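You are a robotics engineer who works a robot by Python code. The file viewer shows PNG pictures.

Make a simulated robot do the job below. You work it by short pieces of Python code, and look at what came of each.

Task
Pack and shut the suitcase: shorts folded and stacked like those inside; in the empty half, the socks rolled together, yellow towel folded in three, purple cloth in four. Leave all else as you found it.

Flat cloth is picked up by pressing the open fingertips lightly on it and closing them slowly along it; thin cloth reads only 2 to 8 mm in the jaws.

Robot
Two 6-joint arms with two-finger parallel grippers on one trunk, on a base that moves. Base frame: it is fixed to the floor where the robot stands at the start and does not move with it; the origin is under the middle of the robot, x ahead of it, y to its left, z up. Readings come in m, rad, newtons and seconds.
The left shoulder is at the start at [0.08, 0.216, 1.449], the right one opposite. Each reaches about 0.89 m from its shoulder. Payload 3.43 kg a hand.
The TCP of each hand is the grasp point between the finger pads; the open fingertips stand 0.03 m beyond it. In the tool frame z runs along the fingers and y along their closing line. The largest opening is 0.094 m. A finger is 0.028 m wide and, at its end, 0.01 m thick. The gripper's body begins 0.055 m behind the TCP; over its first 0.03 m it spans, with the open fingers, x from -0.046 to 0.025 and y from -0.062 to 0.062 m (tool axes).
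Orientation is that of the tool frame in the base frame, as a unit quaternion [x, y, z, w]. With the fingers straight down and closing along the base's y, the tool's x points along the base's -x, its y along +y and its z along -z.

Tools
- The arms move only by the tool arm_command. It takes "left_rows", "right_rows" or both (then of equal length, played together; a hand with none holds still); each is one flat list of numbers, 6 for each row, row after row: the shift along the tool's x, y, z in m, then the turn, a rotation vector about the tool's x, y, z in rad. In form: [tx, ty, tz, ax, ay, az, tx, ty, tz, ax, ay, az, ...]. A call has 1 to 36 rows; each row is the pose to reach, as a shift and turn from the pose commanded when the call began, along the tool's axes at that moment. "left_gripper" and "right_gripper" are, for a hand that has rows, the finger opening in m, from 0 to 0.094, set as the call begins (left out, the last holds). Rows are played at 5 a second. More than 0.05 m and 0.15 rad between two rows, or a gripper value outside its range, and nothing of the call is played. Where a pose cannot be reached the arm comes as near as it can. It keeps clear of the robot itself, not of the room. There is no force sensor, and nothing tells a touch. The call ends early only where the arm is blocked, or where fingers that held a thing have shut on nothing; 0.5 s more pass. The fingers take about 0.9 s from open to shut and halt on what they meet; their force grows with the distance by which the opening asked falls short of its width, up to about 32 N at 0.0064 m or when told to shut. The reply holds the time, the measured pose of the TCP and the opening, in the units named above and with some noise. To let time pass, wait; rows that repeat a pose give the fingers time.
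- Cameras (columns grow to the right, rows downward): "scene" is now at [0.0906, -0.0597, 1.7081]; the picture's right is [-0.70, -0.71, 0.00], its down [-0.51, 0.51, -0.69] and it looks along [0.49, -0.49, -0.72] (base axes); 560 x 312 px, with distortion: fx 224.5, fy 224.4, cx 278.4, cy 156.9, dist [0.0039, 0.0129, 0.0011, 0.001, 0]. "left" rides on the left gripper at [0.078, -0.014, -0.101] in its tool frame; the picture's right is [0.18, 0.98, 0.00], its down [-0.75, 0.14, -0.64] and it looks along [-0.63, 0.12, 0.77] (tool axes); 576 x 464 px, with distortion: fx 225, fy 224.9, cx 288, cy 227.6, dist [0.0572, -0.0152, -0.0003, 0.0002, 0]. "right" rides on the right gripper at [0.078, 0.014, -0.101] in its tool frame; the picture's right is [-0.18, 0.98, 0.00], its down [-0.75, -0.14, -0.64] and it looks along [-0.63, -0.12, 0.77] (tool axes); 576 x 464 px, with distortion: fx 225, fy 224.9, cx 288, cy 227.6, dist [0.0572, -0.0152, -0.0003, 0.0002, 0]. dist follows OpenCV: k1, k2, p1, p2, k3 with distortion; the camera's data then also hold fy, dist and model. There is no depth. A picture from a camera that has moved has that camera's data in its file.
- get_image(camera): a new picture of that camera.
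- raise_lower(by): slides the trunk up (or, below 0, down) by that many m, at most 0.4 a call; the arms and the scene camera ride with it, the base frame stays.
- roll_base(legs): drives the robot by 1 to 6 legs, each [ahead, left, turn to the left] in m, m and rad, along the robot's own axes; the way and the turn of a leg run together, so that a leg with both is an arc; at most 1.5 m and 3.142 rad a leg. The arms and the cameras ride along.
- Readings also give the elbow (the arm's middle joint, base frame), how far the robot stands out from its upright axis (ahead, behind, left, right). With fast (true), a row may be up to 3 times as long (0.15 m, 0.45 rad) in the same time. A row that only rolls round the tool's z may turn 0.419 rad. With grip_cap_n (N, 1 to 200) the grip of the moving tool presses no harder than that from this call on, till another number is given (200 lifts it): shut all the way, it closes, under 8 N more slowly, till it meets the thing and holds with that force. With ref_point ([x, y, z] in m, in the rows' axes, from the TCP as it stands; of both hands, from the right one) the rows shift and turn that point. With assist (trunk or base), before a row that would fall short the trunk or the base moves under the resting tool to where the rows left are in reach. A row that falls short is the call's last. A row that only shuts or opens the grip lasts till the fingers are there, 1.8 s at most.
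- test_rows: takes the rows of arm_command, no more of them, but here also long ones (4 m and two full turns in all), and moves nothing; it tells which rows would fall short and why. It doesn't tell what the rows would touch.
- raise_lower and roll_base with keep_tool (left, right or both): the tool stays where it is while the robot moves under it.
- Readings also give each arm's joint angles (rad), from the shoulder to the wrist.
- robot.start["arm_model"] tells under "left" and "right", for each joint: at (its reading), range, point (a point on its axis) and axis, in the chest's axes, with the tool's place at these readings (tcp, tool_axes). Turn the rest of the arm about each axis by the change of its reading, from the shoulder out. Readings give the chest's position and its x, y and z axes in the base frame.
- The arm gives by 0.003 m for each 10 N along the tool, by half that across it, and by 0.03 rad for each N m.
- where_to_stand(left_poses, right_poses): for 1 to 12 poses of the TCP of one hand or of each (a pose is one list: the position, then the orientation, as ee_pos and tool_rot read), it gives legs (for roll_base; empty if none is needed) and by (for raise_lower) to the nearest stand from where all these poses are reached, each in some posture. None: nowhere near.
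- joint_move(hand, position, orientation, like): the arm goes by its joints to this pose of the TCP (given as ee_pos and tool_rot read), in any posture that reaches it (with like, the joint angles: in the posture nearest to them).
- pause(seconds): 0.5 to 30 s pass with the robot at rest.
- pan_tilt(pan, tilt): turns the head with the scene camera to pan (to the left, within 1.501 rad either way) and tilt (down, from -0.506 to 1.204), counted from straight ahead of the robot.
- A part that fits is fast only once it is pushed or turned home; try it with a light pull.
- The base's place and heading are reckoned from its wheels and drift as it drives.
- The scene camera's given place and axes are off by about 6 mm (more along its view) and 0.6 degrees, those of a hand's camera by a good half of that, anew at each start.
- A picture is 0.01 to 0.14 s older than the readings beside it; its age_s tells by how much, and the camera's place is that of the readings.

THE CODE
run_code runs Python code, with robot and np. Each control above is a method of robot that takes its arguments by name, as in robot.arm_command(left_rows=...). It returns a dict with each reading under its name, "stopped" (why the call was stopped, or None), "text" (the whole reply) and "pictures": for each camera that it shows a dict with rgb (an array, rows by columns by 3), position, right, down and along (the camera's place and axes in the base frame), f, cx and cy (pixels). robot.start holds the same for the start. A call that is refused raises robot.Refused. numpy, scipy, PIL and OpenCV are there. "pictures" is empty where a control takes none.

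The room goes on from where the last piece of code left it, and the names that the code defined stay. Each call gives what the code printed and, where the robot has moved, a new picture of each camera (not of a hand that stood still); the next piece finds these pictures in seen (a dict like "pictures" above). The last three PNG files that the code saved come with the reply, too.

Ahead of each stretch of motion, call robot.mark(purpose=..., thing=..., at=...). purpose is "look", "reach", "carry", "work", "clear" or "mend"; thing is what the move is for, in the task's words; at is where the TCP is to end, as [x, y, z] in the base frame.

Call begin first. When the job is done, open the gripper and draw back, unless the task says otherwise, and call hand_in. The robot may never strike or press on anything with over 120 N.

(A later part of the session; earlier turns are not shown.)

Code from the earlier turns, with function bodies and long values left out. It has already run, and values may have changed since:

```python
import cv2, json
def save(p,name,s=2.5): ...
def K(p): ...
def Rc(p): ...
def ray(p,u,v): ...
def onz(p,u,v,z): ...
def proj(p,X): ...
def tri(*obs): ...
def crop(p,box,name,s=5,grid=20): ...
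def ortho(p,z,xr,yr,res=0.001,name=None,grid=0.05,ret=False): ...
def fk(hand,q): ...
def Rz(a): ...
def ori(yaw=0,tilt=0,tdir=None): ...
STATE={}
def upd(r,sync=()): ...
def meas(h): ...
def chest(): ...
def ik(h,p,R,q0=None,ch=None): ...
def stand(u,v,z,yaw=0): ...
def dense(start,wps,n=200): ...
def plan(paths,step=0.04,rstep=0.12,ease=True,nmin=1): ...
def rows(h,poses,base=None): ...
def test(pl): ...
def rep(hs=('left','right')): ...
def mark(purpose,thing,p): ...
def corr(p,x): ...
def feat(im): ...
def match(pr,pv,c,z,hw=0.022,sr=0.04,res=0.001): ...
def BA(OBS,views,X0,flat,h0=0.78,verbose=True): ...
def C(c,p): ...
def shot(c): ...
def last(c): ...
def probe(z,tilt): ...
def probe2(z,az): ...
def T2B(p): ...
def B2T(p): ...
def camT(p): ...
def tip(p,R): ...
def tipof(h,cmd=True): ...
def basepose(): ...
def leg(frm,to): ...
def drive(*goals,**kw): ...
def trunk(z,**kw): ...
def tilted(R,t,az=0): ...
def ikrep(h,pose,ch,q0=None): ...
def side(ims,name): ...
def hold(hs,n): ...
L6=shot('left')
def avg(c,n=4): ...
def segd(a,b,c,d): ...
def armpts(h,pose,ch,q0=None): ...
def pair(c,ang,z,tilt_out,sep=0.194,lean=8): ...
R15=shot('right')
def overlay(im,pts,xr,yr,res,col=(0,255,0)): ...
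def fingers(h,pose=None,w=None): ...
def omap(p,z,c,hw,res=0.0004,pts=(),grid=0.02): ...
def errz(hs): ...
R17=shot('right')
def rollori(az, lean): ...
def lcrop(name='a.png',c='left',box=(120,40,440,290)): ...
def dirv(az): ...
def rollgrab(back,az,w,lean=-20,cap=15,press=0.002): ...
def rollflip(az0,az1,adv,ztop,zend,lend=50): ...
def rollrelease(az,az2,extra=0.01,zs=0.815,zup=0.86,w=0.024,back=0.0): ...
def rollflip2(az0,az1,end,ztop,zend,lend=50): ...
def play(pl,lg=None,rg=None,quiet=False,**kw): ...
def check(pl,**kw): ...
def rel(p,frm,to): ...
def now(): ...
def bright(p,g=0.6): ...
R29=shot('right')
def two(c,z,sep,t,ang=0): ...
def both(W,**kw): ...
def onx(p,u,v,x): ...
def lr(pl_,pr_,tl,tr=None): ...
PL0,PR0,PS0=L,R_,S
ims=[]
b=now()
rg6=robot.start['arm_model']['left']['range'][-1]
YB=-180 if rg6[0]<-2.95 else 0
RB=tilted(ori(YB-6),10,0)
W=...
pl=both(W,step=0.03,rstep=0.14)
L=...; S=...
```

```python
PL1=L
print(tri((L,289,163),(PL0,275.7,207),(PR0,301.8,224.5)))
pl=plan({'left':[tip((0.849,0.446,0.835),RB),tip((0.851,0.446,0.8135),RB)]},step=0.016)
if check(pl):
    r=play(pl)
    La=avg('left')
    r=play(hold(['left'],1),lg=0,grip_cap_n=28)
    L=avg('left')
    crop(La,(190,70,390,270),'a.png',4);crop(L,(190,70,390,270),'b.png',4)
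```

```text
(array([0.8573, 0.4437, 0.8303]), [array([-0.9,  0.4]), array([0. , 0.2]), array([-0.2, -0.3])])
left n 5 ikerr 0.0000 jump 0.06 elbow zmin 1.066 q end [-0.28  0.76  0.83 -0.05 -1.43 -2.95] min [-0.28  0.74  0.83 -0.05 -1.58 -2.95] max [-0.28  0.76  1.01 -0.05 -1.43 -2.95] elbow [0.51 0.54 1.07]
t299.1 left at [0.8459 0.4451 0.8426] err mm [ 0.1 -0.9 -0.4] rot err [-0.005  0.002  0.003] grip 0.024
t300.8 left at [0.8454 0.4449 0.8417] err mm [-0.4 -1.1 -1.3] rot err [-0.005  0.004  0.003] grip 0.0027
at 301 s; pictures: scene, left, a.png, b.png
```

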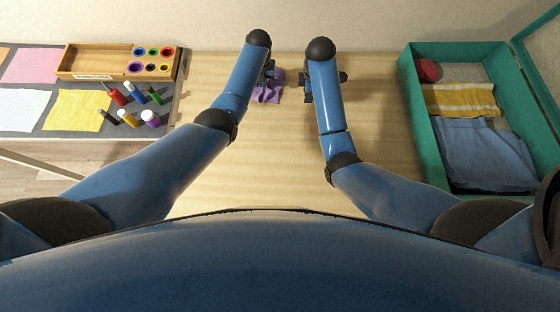

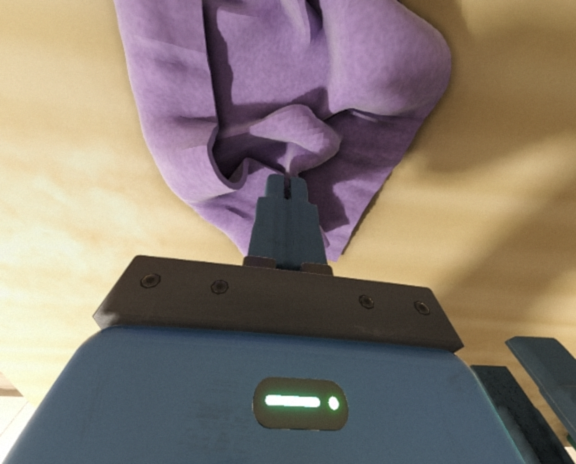

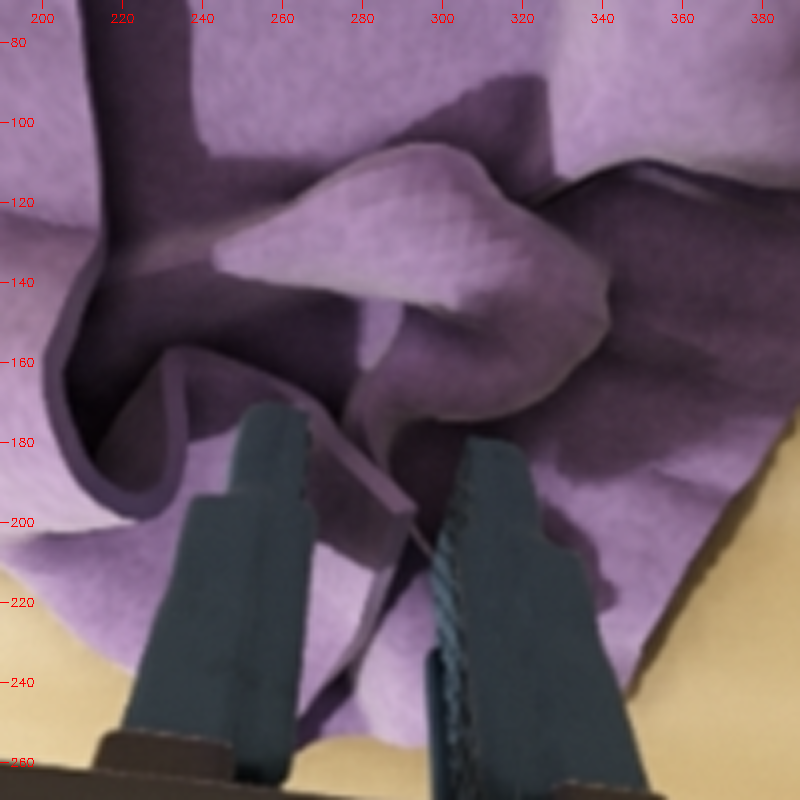

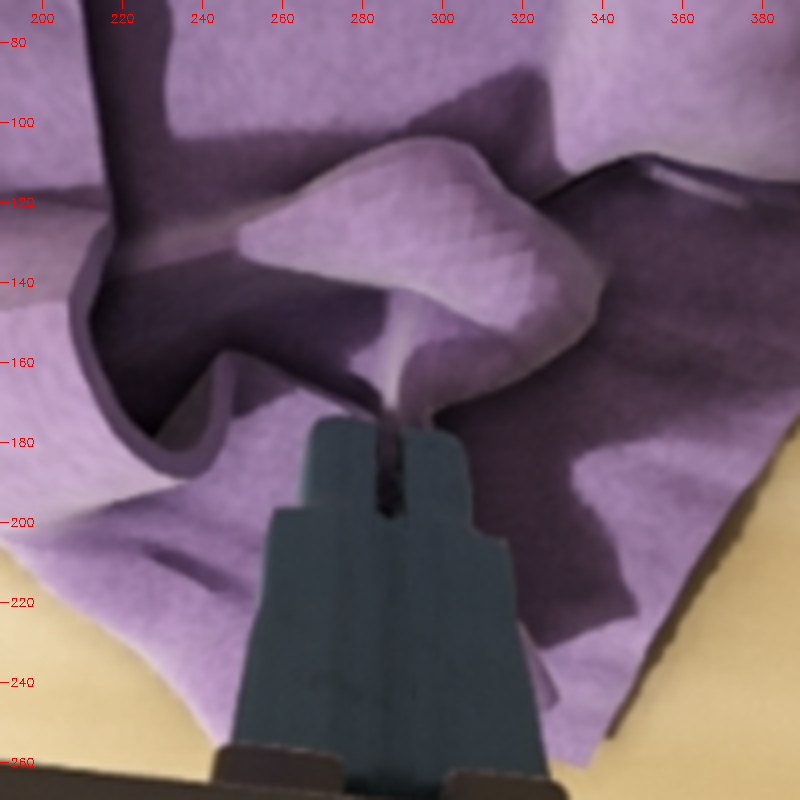

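```python
Rr=tilted(ori(90),6,0)
W=[(tip((0.835,0.465,0.85),tilted(ori(-172),10,0)),tip((0.756,0.282,0.86),tilted(ori(90),8,0))),
   (tip((0.79,0.53,0.865),tilted(ori(-130),10,0)),tip((0.765,0.315,0.857),Rr)),
   (tip((0.745,0.605,0.835),tilted(ori(-95),10,0)),tip((0.775,0.375,0.85),Rr))]
pl=both(W,step=0.025,rstep=0.14)
if check(pl):
    mark('work','purple cloth',(0.74,0.605,0.865))
    r=play(pl)
    L=avg('left');R_=avg('right');S=avg('scene')
    crop(L,(170,40,520,290),'a.png',3)
    crop(R_,(100,60,400,290),'b.png',4)
    side([omap(S,0.79,(0.84,0.49),0.18,res=0.0006,grid=0.05),omap(R_,0.79,(0.79,0.42),0.075,res=0.00025,pts=fingers('right'))],'c.png')
```

```text
left n 13 ikerr 0.0000 jump 0.14 elbow zmin 0.981 q end [-0.02  0.34  1.62 -0.01 -1.78 -1.63] min [-0.28  0.34  0.92 -0.05 -1.8  -2.89] max [-0.02  0.74  1.62 -0.01 -1.49 -1.63] elbow [0.4  0.62 0.98]
right n 13 ikerr 0.0000 jump 0.04 elbow zmin 1.000 q end [-0.36  0.59  1.26 -0.04 -1.76 -1.24] min [-0.36  0.45  1.26 -0.04 -1.84 -1.4 ] max [-0.2   0.59  1.53 -0.03 -1.76 -1.24] elbow [0.45 0.27 1.03]
t303.9 left at [0.7392 0.6042 0.8634] err mm [-0.5 -0.8 -1.1] rot err [0.004 0.002 0.005] grip 0.0027
t303.9 right at [0.7722 0.375  0.8795] err mm [ 0.3 -0.  -0.3] rot err [ 0.002  0.002 -0.   ] grip 0.0355
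at 304 s; pictures: scene, right, left, a.png, b.png, c.png
```

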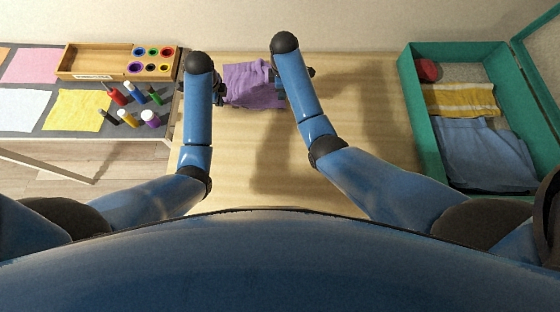

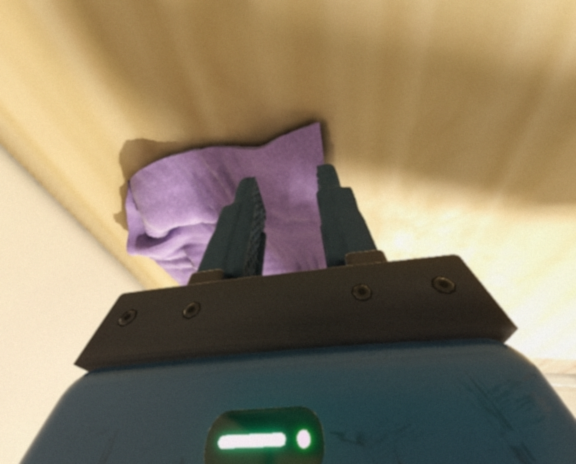

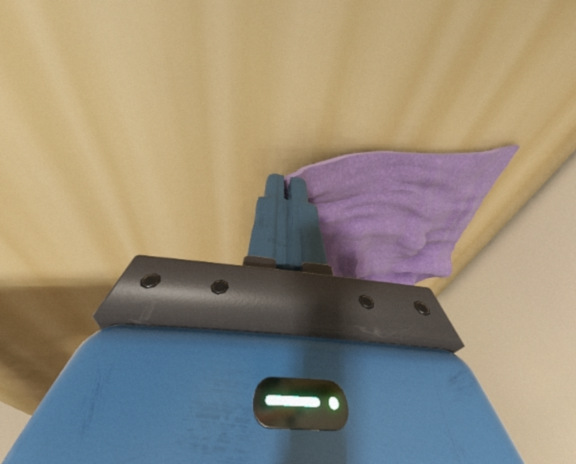

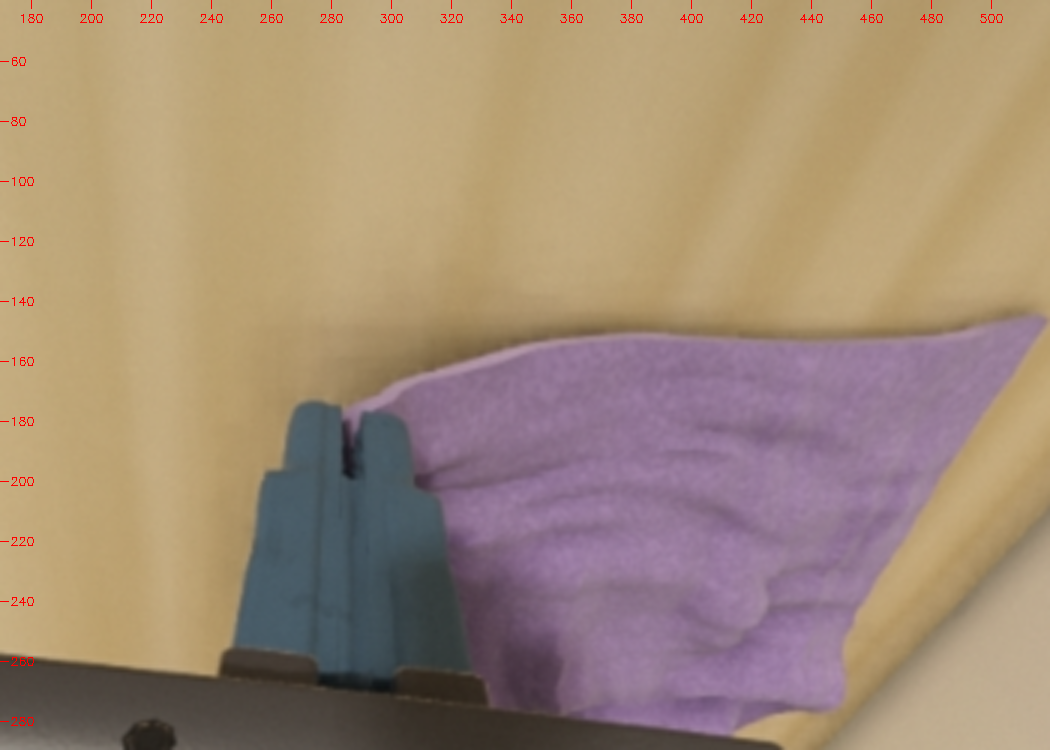

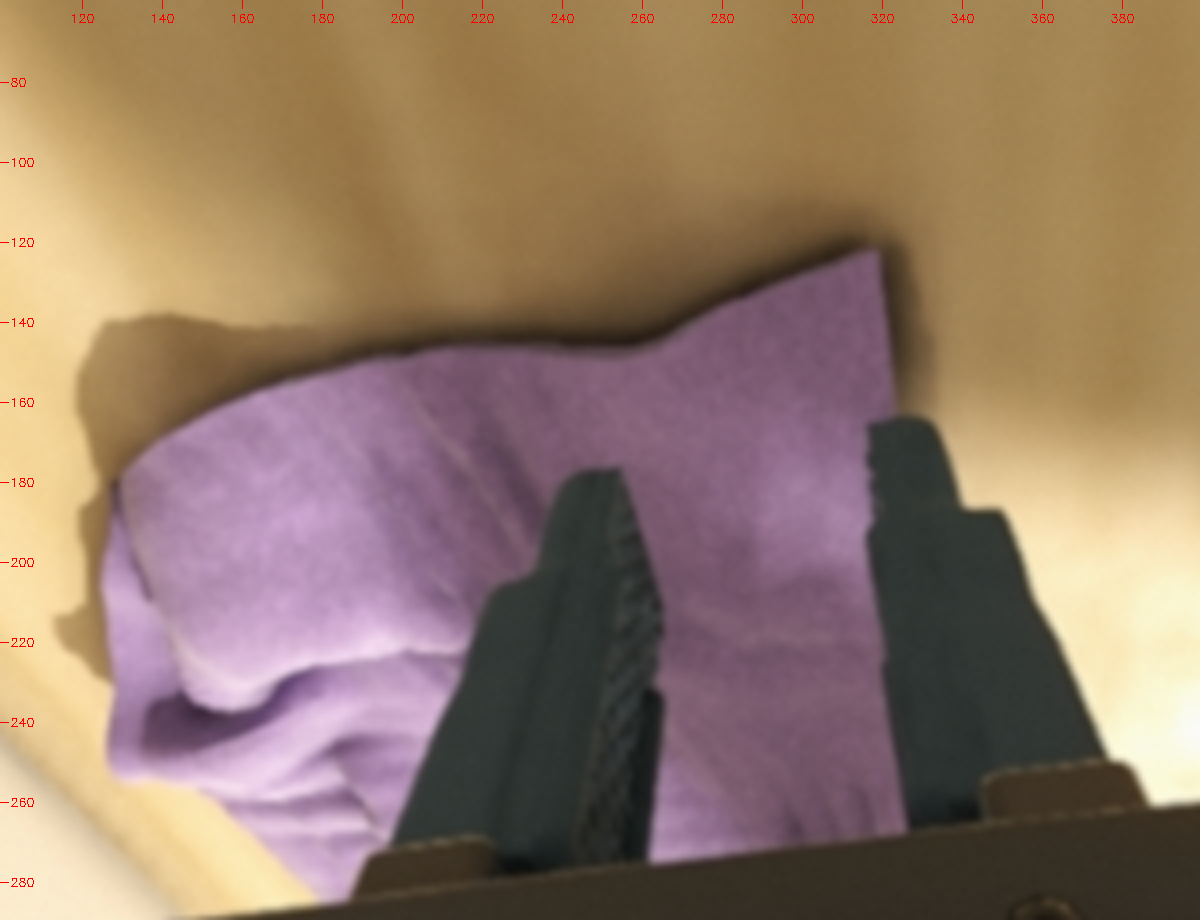

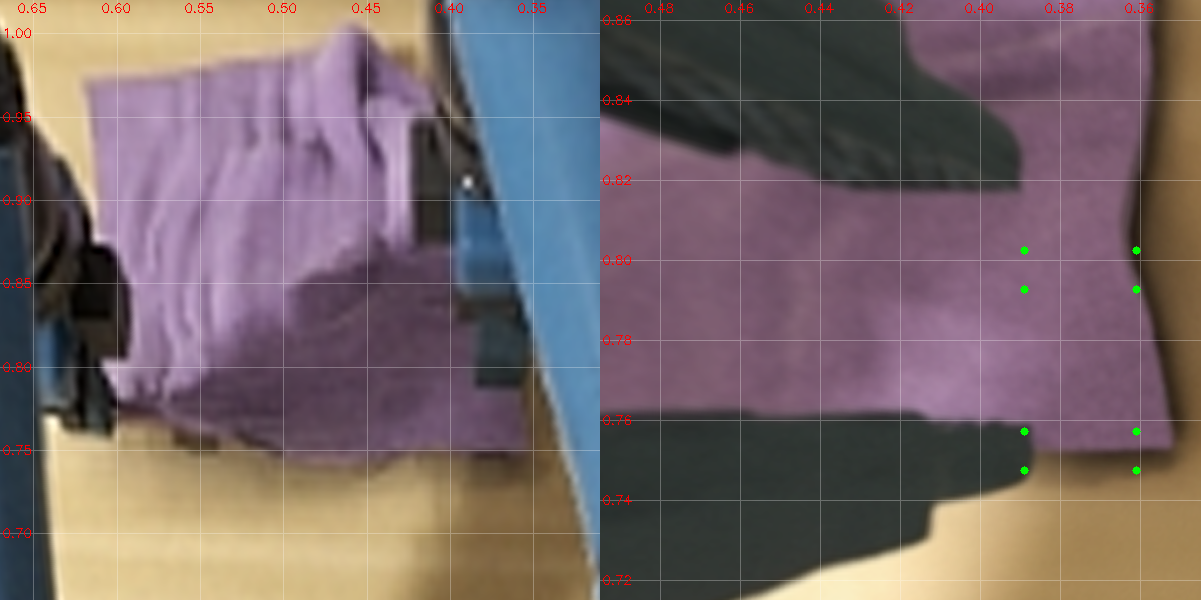

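```python
Rr=tilted(ori(90),2,0)
pl=plan({'right':[tip((0.768,0.370,0.81),Rr),tip((0.7665,0.370,0.7815),Rr)]},step=0.02)
if check(pl):
    mark('reach','purple cloth',(0.766,0.37,0.8115))
    r=play(pl,rg=0.032)
    Ra=avg('right');print(errz(['right']))
    crop(Ra,(180,90,390,270),'a.png',4)
    side([omap(Ra,0.785,(0.77,0.38),0.05,res=0.0002,pts=fingers('right'))],'c.png')
```

```text
right n 5 ikerr 0.0000 jump 0.07 elbow zmin 1.030 q end [-0.35  0.6   1.04 -0.01 -1.61 -1.24] min [-0.36  0.59  1.04 -0.03 -1.74 -1.24] max [-0.35  0.6   1.23 -0.01 -1.61 -1.24] elbow [0.46 0.27 1.03]
t305.6 right at [0.7658 0.37   0.8125] err mm [0.3 0.  1. ] rot err [ 0.003 -0.005 -0.003] grip 0.0316
[np.float64(0.001018275189427098)]
at 306 s; pictures: scene, right, a.png, c.png
```

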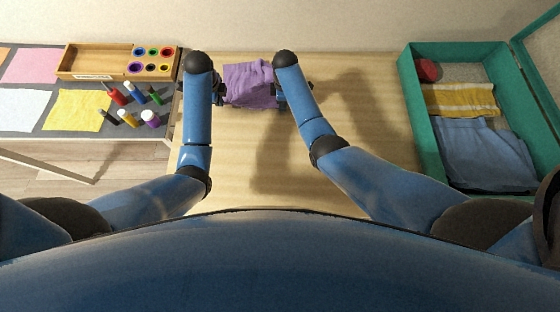

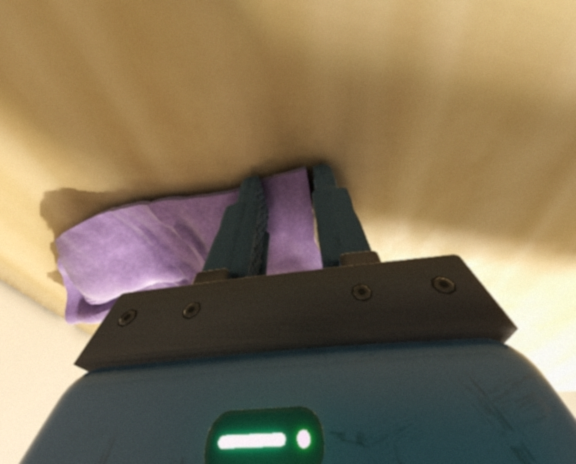

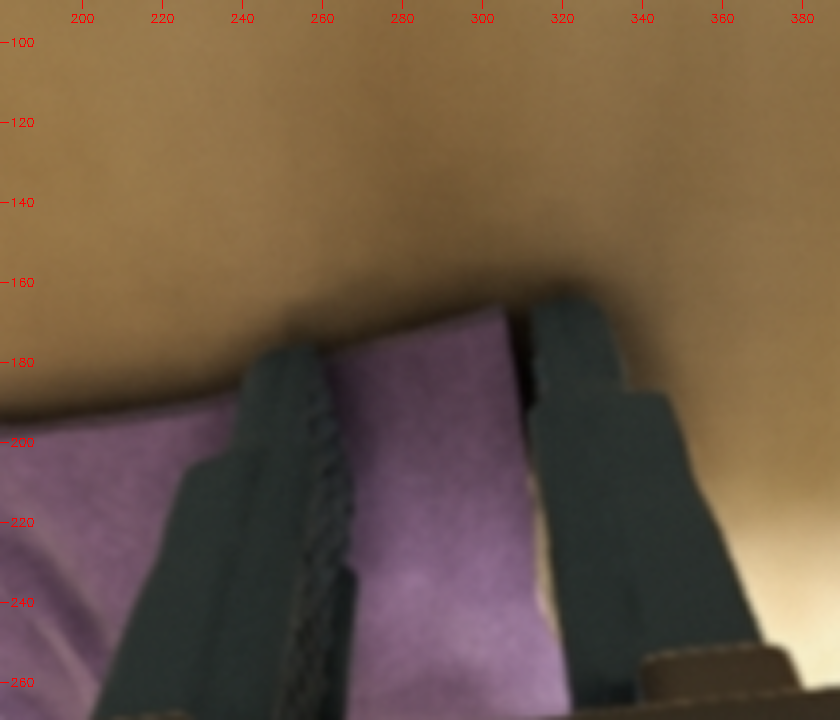

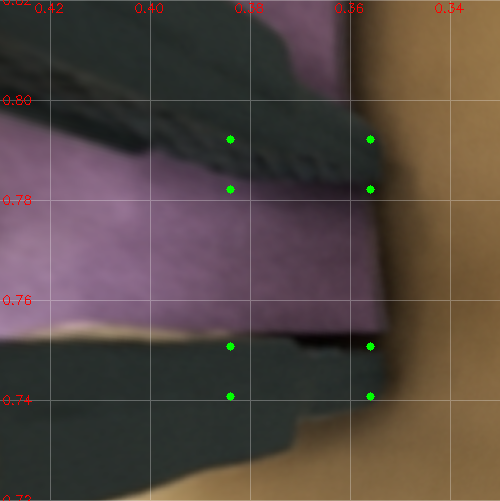

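```python
r=play(hold(['right'],1),rg=0,grip_cap_n=28)
Ra=avg('right');crop(Ra,(180,90,390,270),'a.png',3)
if STATE['right_grip_width']>0.0015:
    W=[(tip((0.755,0.603,0.85),tilted(ori(-92),10,0)),tip((0.764,0.368,0.83),tilted(ori(90),6,0))),
       two((0.78,0.47),0.93,0.238,18,0),two((0.80,0.445),1.01,0.238,28,0),two((0.815,0.43),1.07,0.238,35,0)]
    pl=both(W,step=0.035)
    if check(pl):
        mark('work','purple cloth',(0.80,0.43,1.095))
        r=play(pl)
        L=avg('left');R_=avg('right');S=avg('scene')
        side([L['rgb'],R_['rgb']],'b.png')
        crop(S,(190,0,370,130),'c.png',6)
```

```text
t306.9 right at [0.766  0.3705 0.8128] err mm [0.6 0.5 1.3] rot err [ 0.002 -0.006 -0.003] grip 0.0043
left n 10 ikerr 0.0000 jump 0.06 elbow zmin 0.983 q end [-0.15  0.58  1.94 -0.1  -1.91 -1.47] min [-0.15  0.35  1.61 -0.1  -1.91 -1.6 ] max [-0.02  0.58  1.94 -0.01 -1.79 -1.47] elbow [0.47 0.58 1.03]
right n 10 ikerr 0.0000 jump 0.15 elbow zmin 1.014 q end [-0.28  0.61  1.87 -0.16 -1.88 -1.4 ] min [-0.36  0.52  1.14 -0.16 -1.88 -1.4 ] max [-0.28  0.61  1.87 -0.02 -1.66 -1.24] elbow [0.46 0.25 1.03]
t309.4 left at [0.7984 0.5484 1.0939] err mm [ 0.6 -0.6 -0.7] rot err [-0.002  0.004  0.005] grip 0.0027
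t309.4 right at [0.7982 0.311  1.0942] err mm [ 0.4 -0.  -0.4] rot err [0.001 0.    0.002] grip 0.0043
at 315 s; pictures: scene, right, left, a.png, b.png, c.png
```

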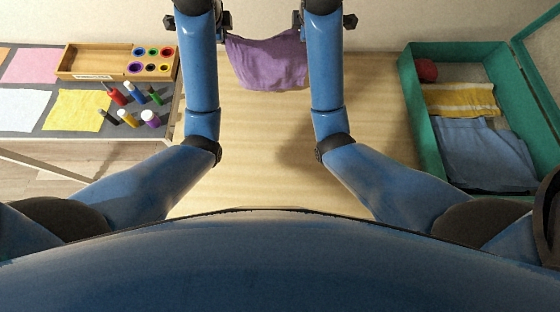

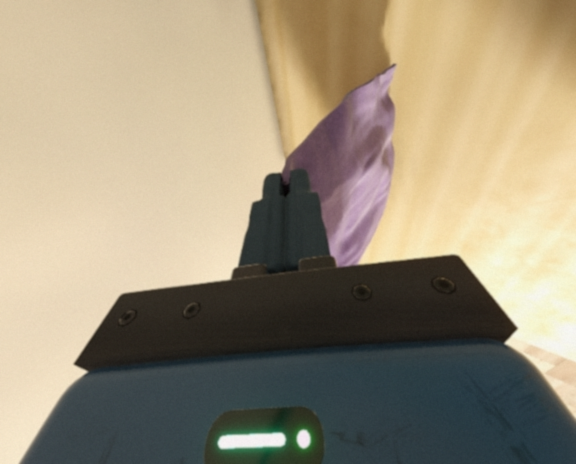

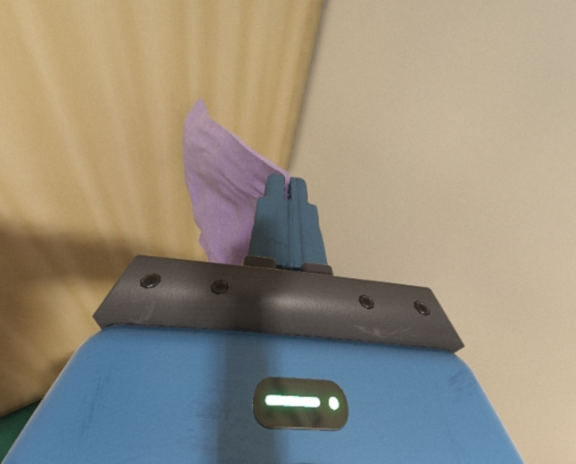

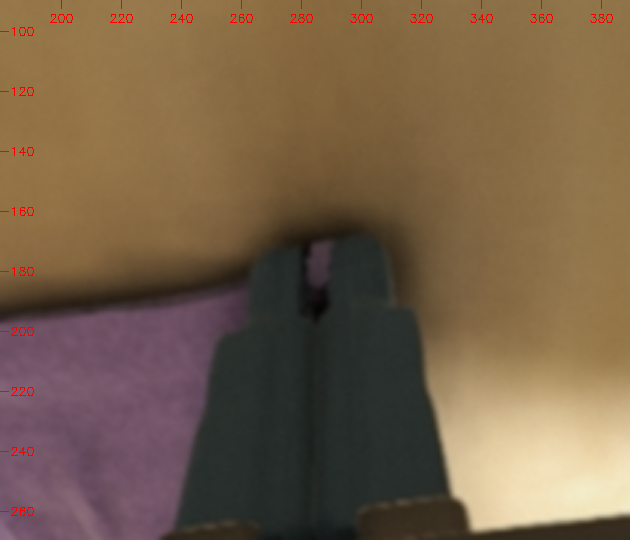

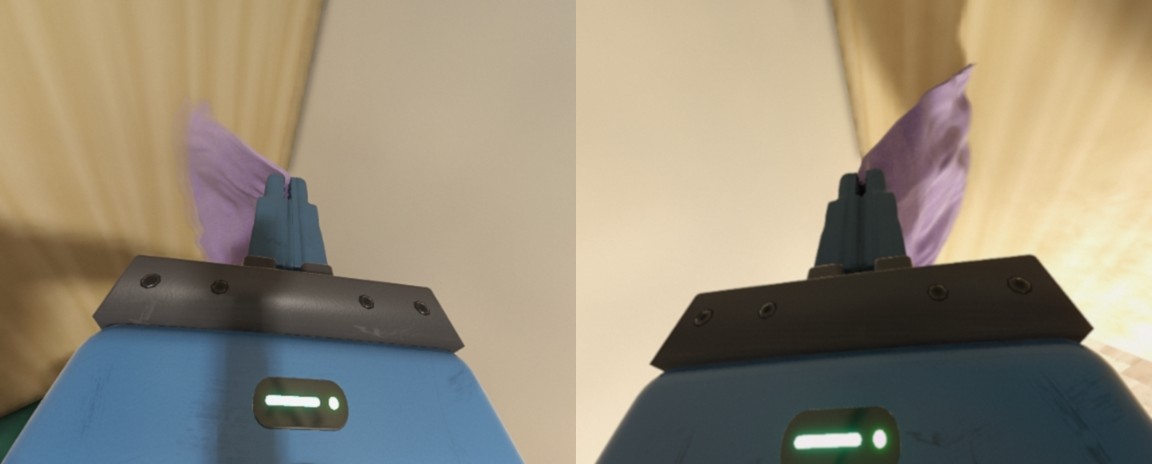

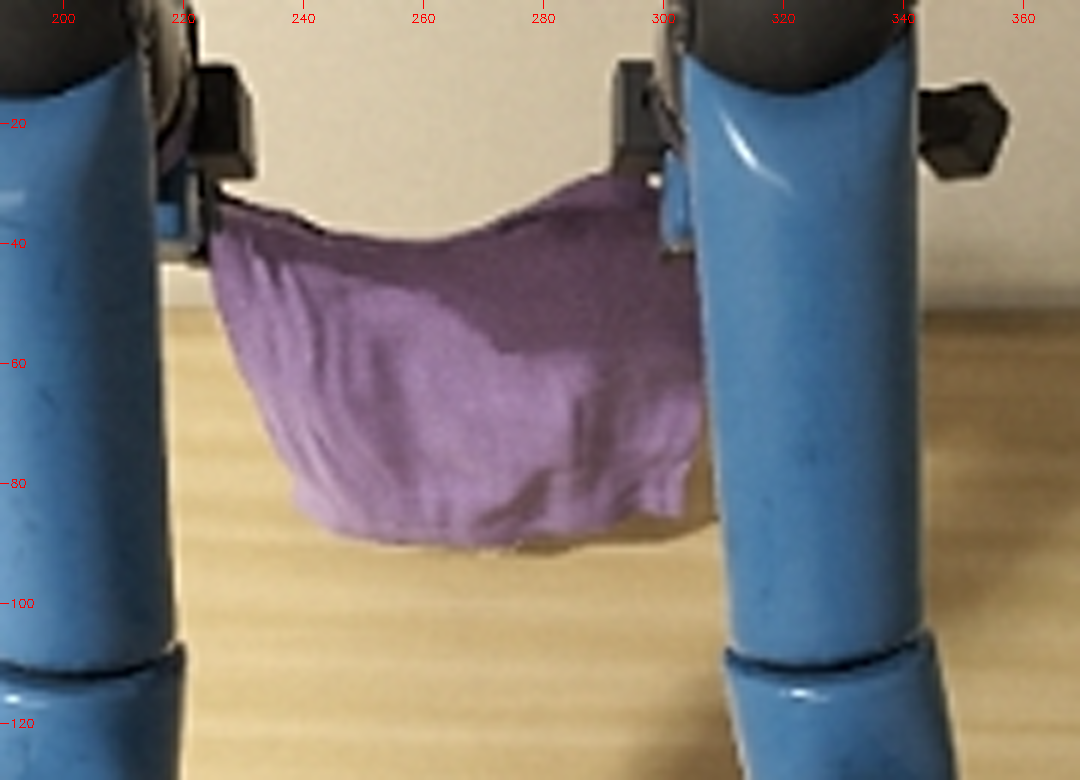

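```python
L=shot('left');R_=shot('right');S=shot('scene')
crop(L,(150,60,330,280),'a.png',4);crop(R_,(260,40,440,280),'b.png',4);crop(S,(190,0,370,130),'c.png',6)
print(tri((L,200,100),(S,238.5,81)));print(tri((R_,395,64),(S,303,85)))
print(onz(S,270,91,0.781),onz(S,270,90,0.80))
```

```text
(array([0.8464, 0.54  , 0.8272]), [array([1.9, 2.3]), array([-0.5,  0.6])])
(array([0.8216, 0.2855, 0.834 ]), [array([-0.4,  0.6]), array([0.1, 0.1])])
[0.8363 0.4152 0.781 ] [0.8264 0.4147 0.8   ]
at 315 s; pictures: a.png, b.png, c.png
```

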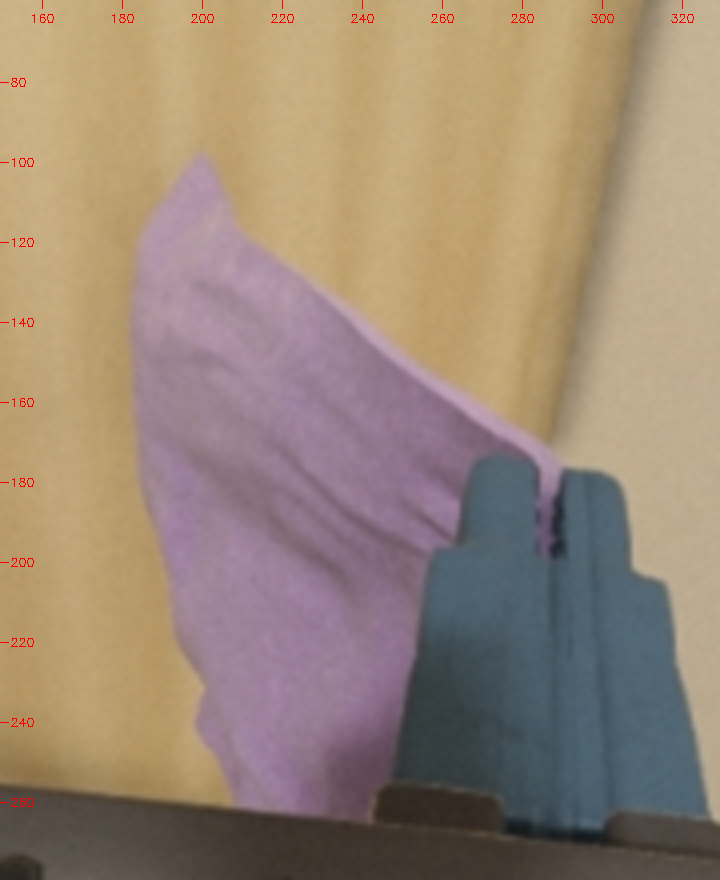

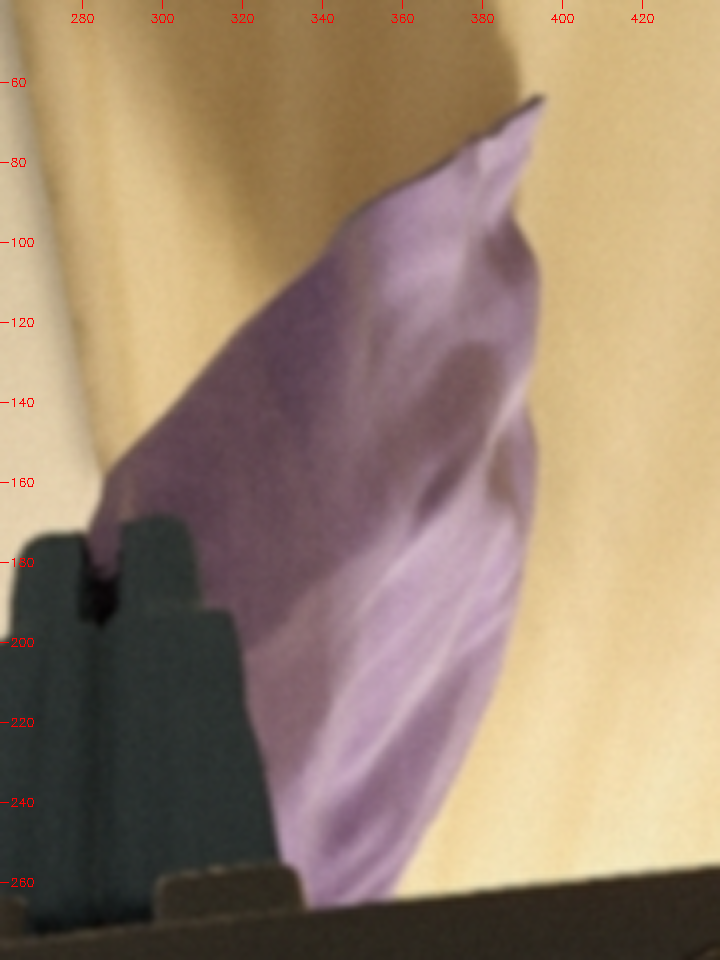

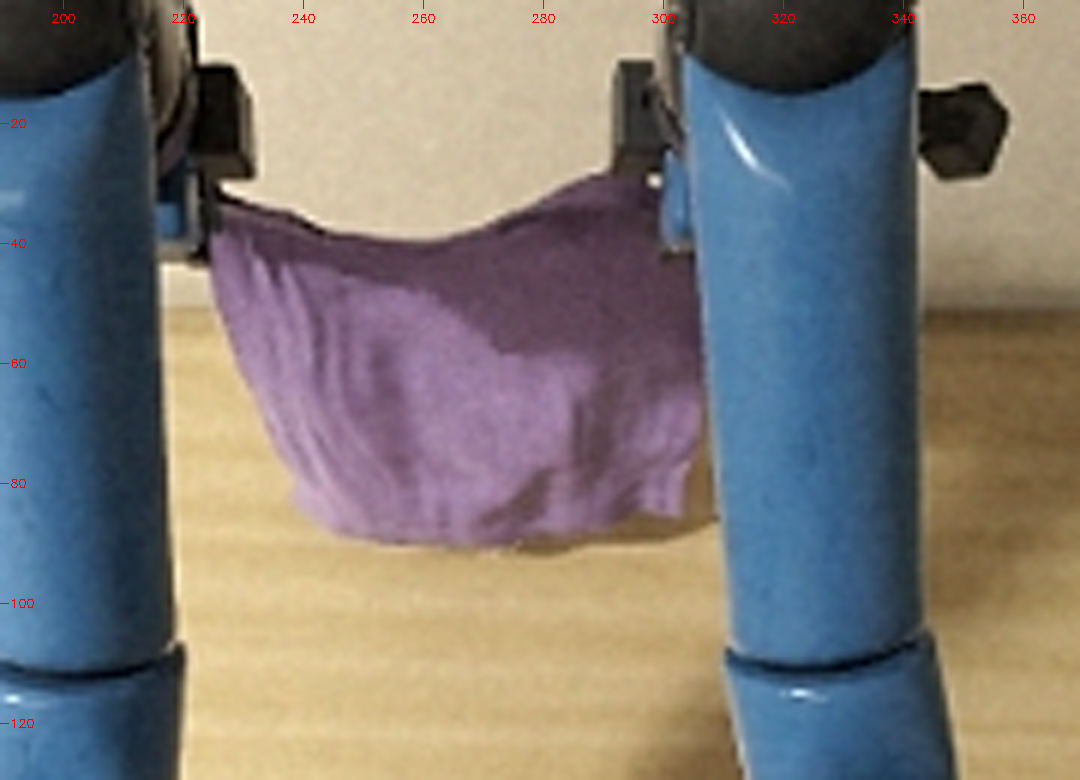

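```python
sp=0.244;vc=0.425
W=[two((0.785,0.428),1.025,sp,33,0),two((0.715,vc),0.965,sp,30,0),two((0.63,vc),0.905,sp,28,0),two((0.555,vc),0.855,sp,26,0),two((0.505,vc),0.828,sp,24,0)]
pl=both(W,step=0.03)
if check(pl):
    mark('work','purple cloth',(0.49,vc,0.855))
    r=play(pl)
    L=avg('left');R_=avg('right');S=avg('scene')
    side([L['rgb'],R_['rgb']],'b.png')
    ortho(S,0.785,(0.44,0.84),(0.22,0.62),res=0.0005,name='a.png')
    side([ortho(L,0.785,(0.44,0.84),(0.38,0.62),res=0.0005),ortho(R_,0.785,(0.44,0.84),(0.22,0.46),res=0.0005)],'c.png')
```

```text
left n 15 ikerr 0.0000 jump 0.08 elbow zmin 0.946 q end [-0.4  -0.46  2.38 -0.17 -1.53 -1.18] min [-0.4  -0.46  1.95 -0.17 -1.9  -1.47] max [-0.15  0.54  2.38 -0.1  -1.53 -1.18] elbow [0.12 0.67 0.97]
right n 15 ikerr 0.0000 jump 0.08 elbow zmin 0.946 q end [-0.59 -0.38  2.33 -0.22 -1.59 -1.04] min [-0.59 -0.38  1.89 -0.22 -1.88 -1.4 ] max [-0.28  0.58  2.33 -0.15 -1.59 -1.04] elbow [0.15 0.14 0.96]
t318.4 left at [0.4918 0.5464 0.8556] err mm [-1.  -0.6  0.2] rot err [0.003 0.002 0.003] grip 0.0027
t318.4 right at [0.4926 0.3029 0.8548] err mm [-0.2 -0.1 -0.6] rot err [ 0.002 -0.002 -0.001] grip 0.0041
at 319 s; pictures: scene, right, left, b.png, a.png, c.png
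```

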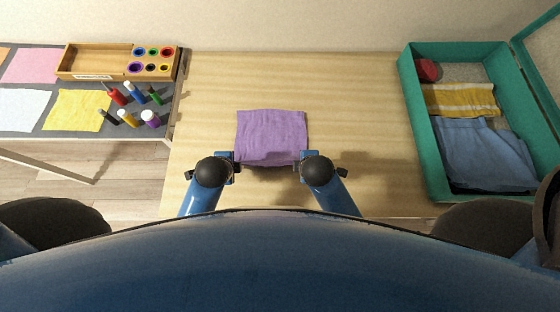

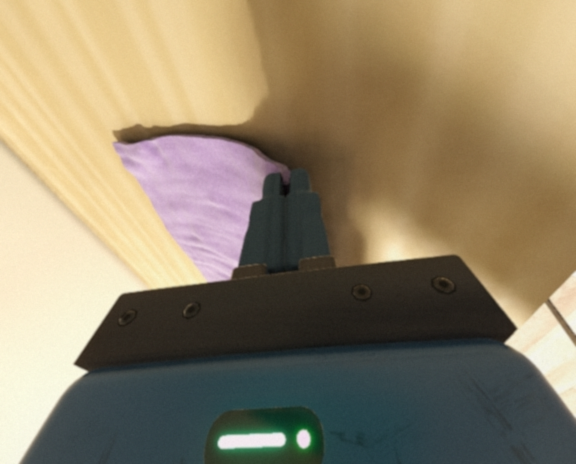

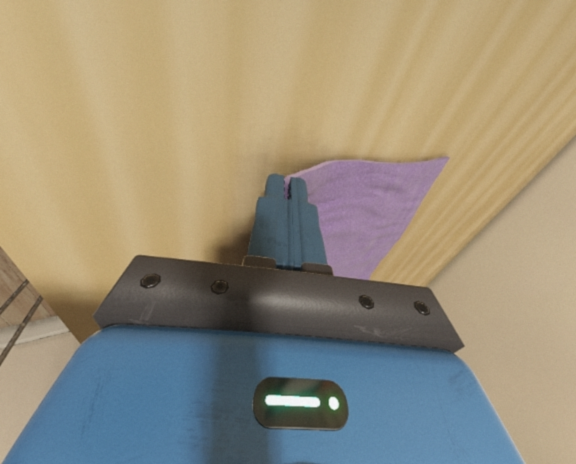

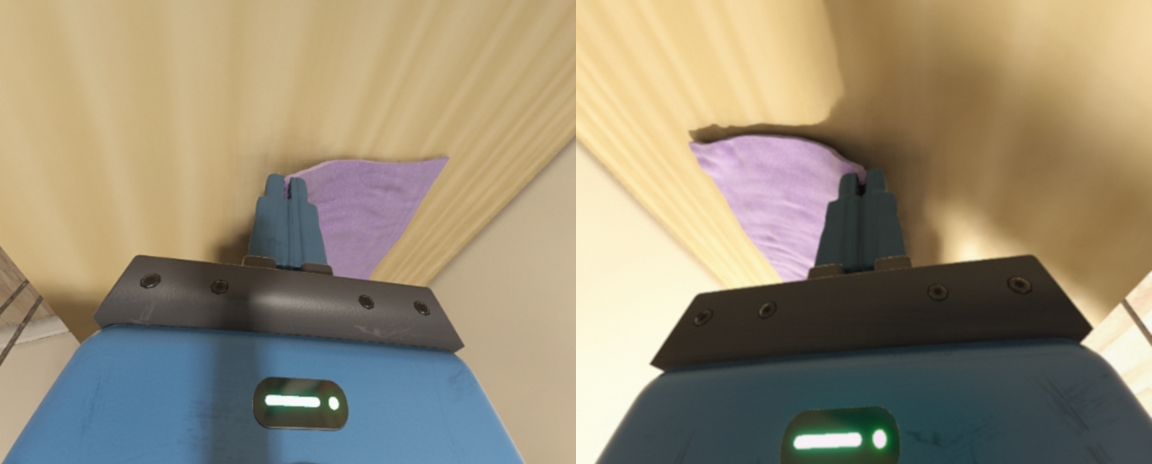

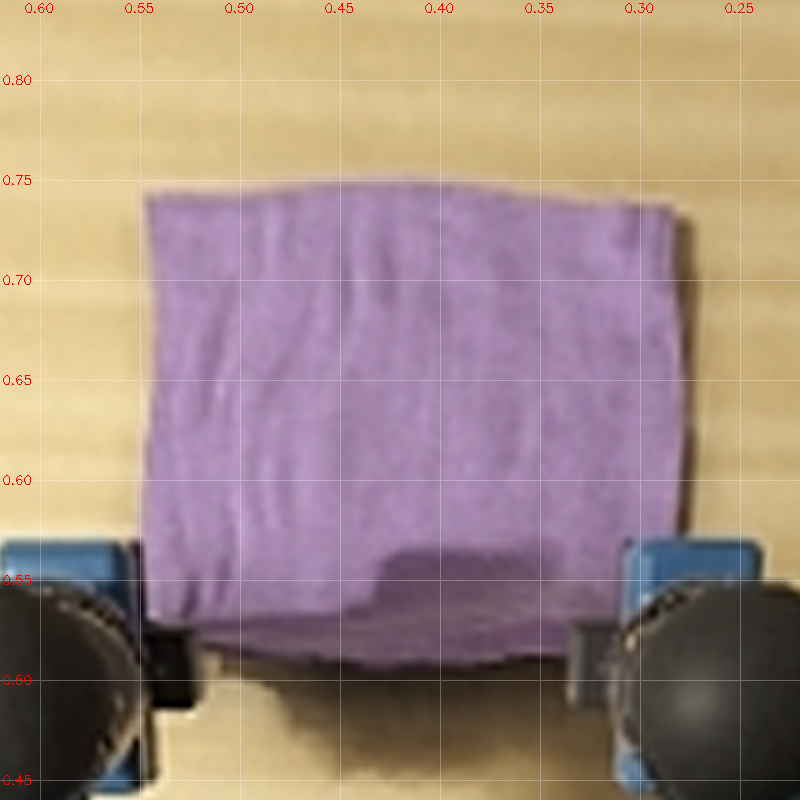

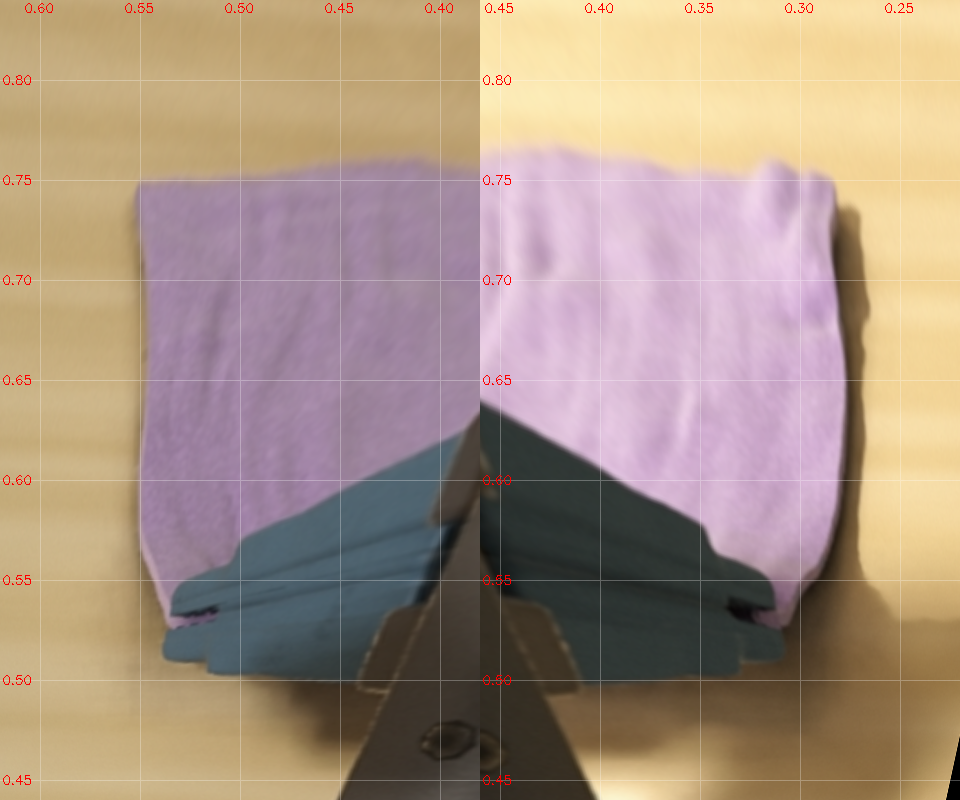

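```python
print(now(),STATE['chest position'],tipof('left'),tipof('right'),STATE['left_grip_width'],STATE['right_grip_width'])
S=avg('scene');L=avg('left');R_=avg('right')
print('cam left',L['position'].round(3),'cam right',R_['position'].round(3))
ortho(S,0.785,(0.44,0.84),(0.22,0.62),res=0.0006,name='a.png')
sp=0.242;vc=0.421
Wf=[two((0.55,0.424),0.862,0.244,24,0),two((0.615,0.423),0.882,0.243,20,0),two((0.68,0.422),0.858,sp,8,0),two((0.712,vc),0.822,sp,-6,0),two((0.722,vc),0.803,sp,-14,0)]
plf=both(Wf,step=0.025,rstep=0.08)
print(check(plf))
```

```text
(np.float64(0.15422845844956432), np.float64(0.40734867448449), np.float64(-0.9740282517224004)) [0.1012, 0.4241, 1.3099] [0.505 0.547 0.828] [0.505 0.303 0.828] 0.0027 0.0041
cam left [0.438 0.626 0.946] cam right [0.439 0.225 0.941]
left n 15 ikerr 0.0000 jump 0.14 elbow zmin 0.946 q end [-0.13  0.56  1.15  0.04 -1.95 -1.41] min [-0.38 -0.42  1.15 -0.16 -1.97 -1.41] max [-0.13  0.56  2.39  0.04 -1.57 -1.21] elbow [0.46 0.59 1.02]
right n 15 ikerr 0.0000 jump 0.15 elbow zmin 0.946 q end [-0.22  0.6   1.08  0.05 -1.92 -1.36] min [-0.56 -0.35  1.08 -0.21 -1.95 -1.36] max [-0.22  0.6   2.34  0.05 -1.62 -1.07] elbow [0.47 0.24 1.03]
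True
at 319 s; pictures: scene, a.png
```

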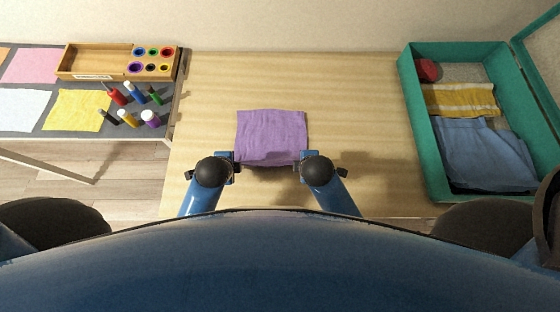

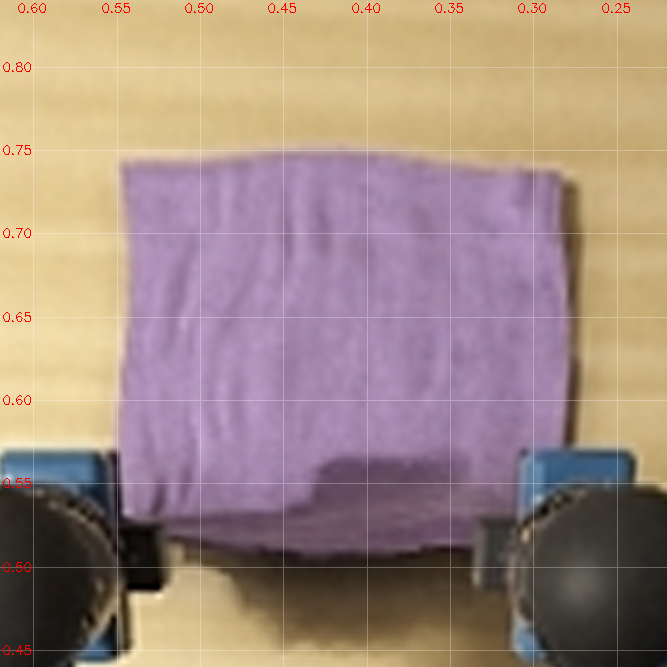

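```python
plf=both(Wf[:4],step=0.025,rstep=0.08)
mark('work','purple cloth',(0.73,vc,0.83))
r=play(plf)
L=avg('left');R_=avg('right');S=avg('scene')
side([L['rgb'],R_['rgb']],'b.png')
ortho(S,0.785,(0.50,0.86),(0.22,0.62),res=0.0006,name='a.png')
side([omap(L,0.787,(0.70,0.50),0.12,pts=fingers('left')),omap(R_,0.787,(0.70,0.34),0.12,pts=fingers('right'))],'c.png')
```

```text
t321.6 left at [0.7152 0.5413 0.8518] err mm [ 0.  -0.7 -0. ] rot err [ 0.001 -0.003  0.002] grip 0.0027
t321.6 right at [0.7159 0.3001 0.8517] err mm [ 0.8  0.1 -0.1] rot err [ 0.004 -0.006  0.002] grip 0.0041
at 322 s; pictures: scene, right, left, b.png, a.png, c.png
```

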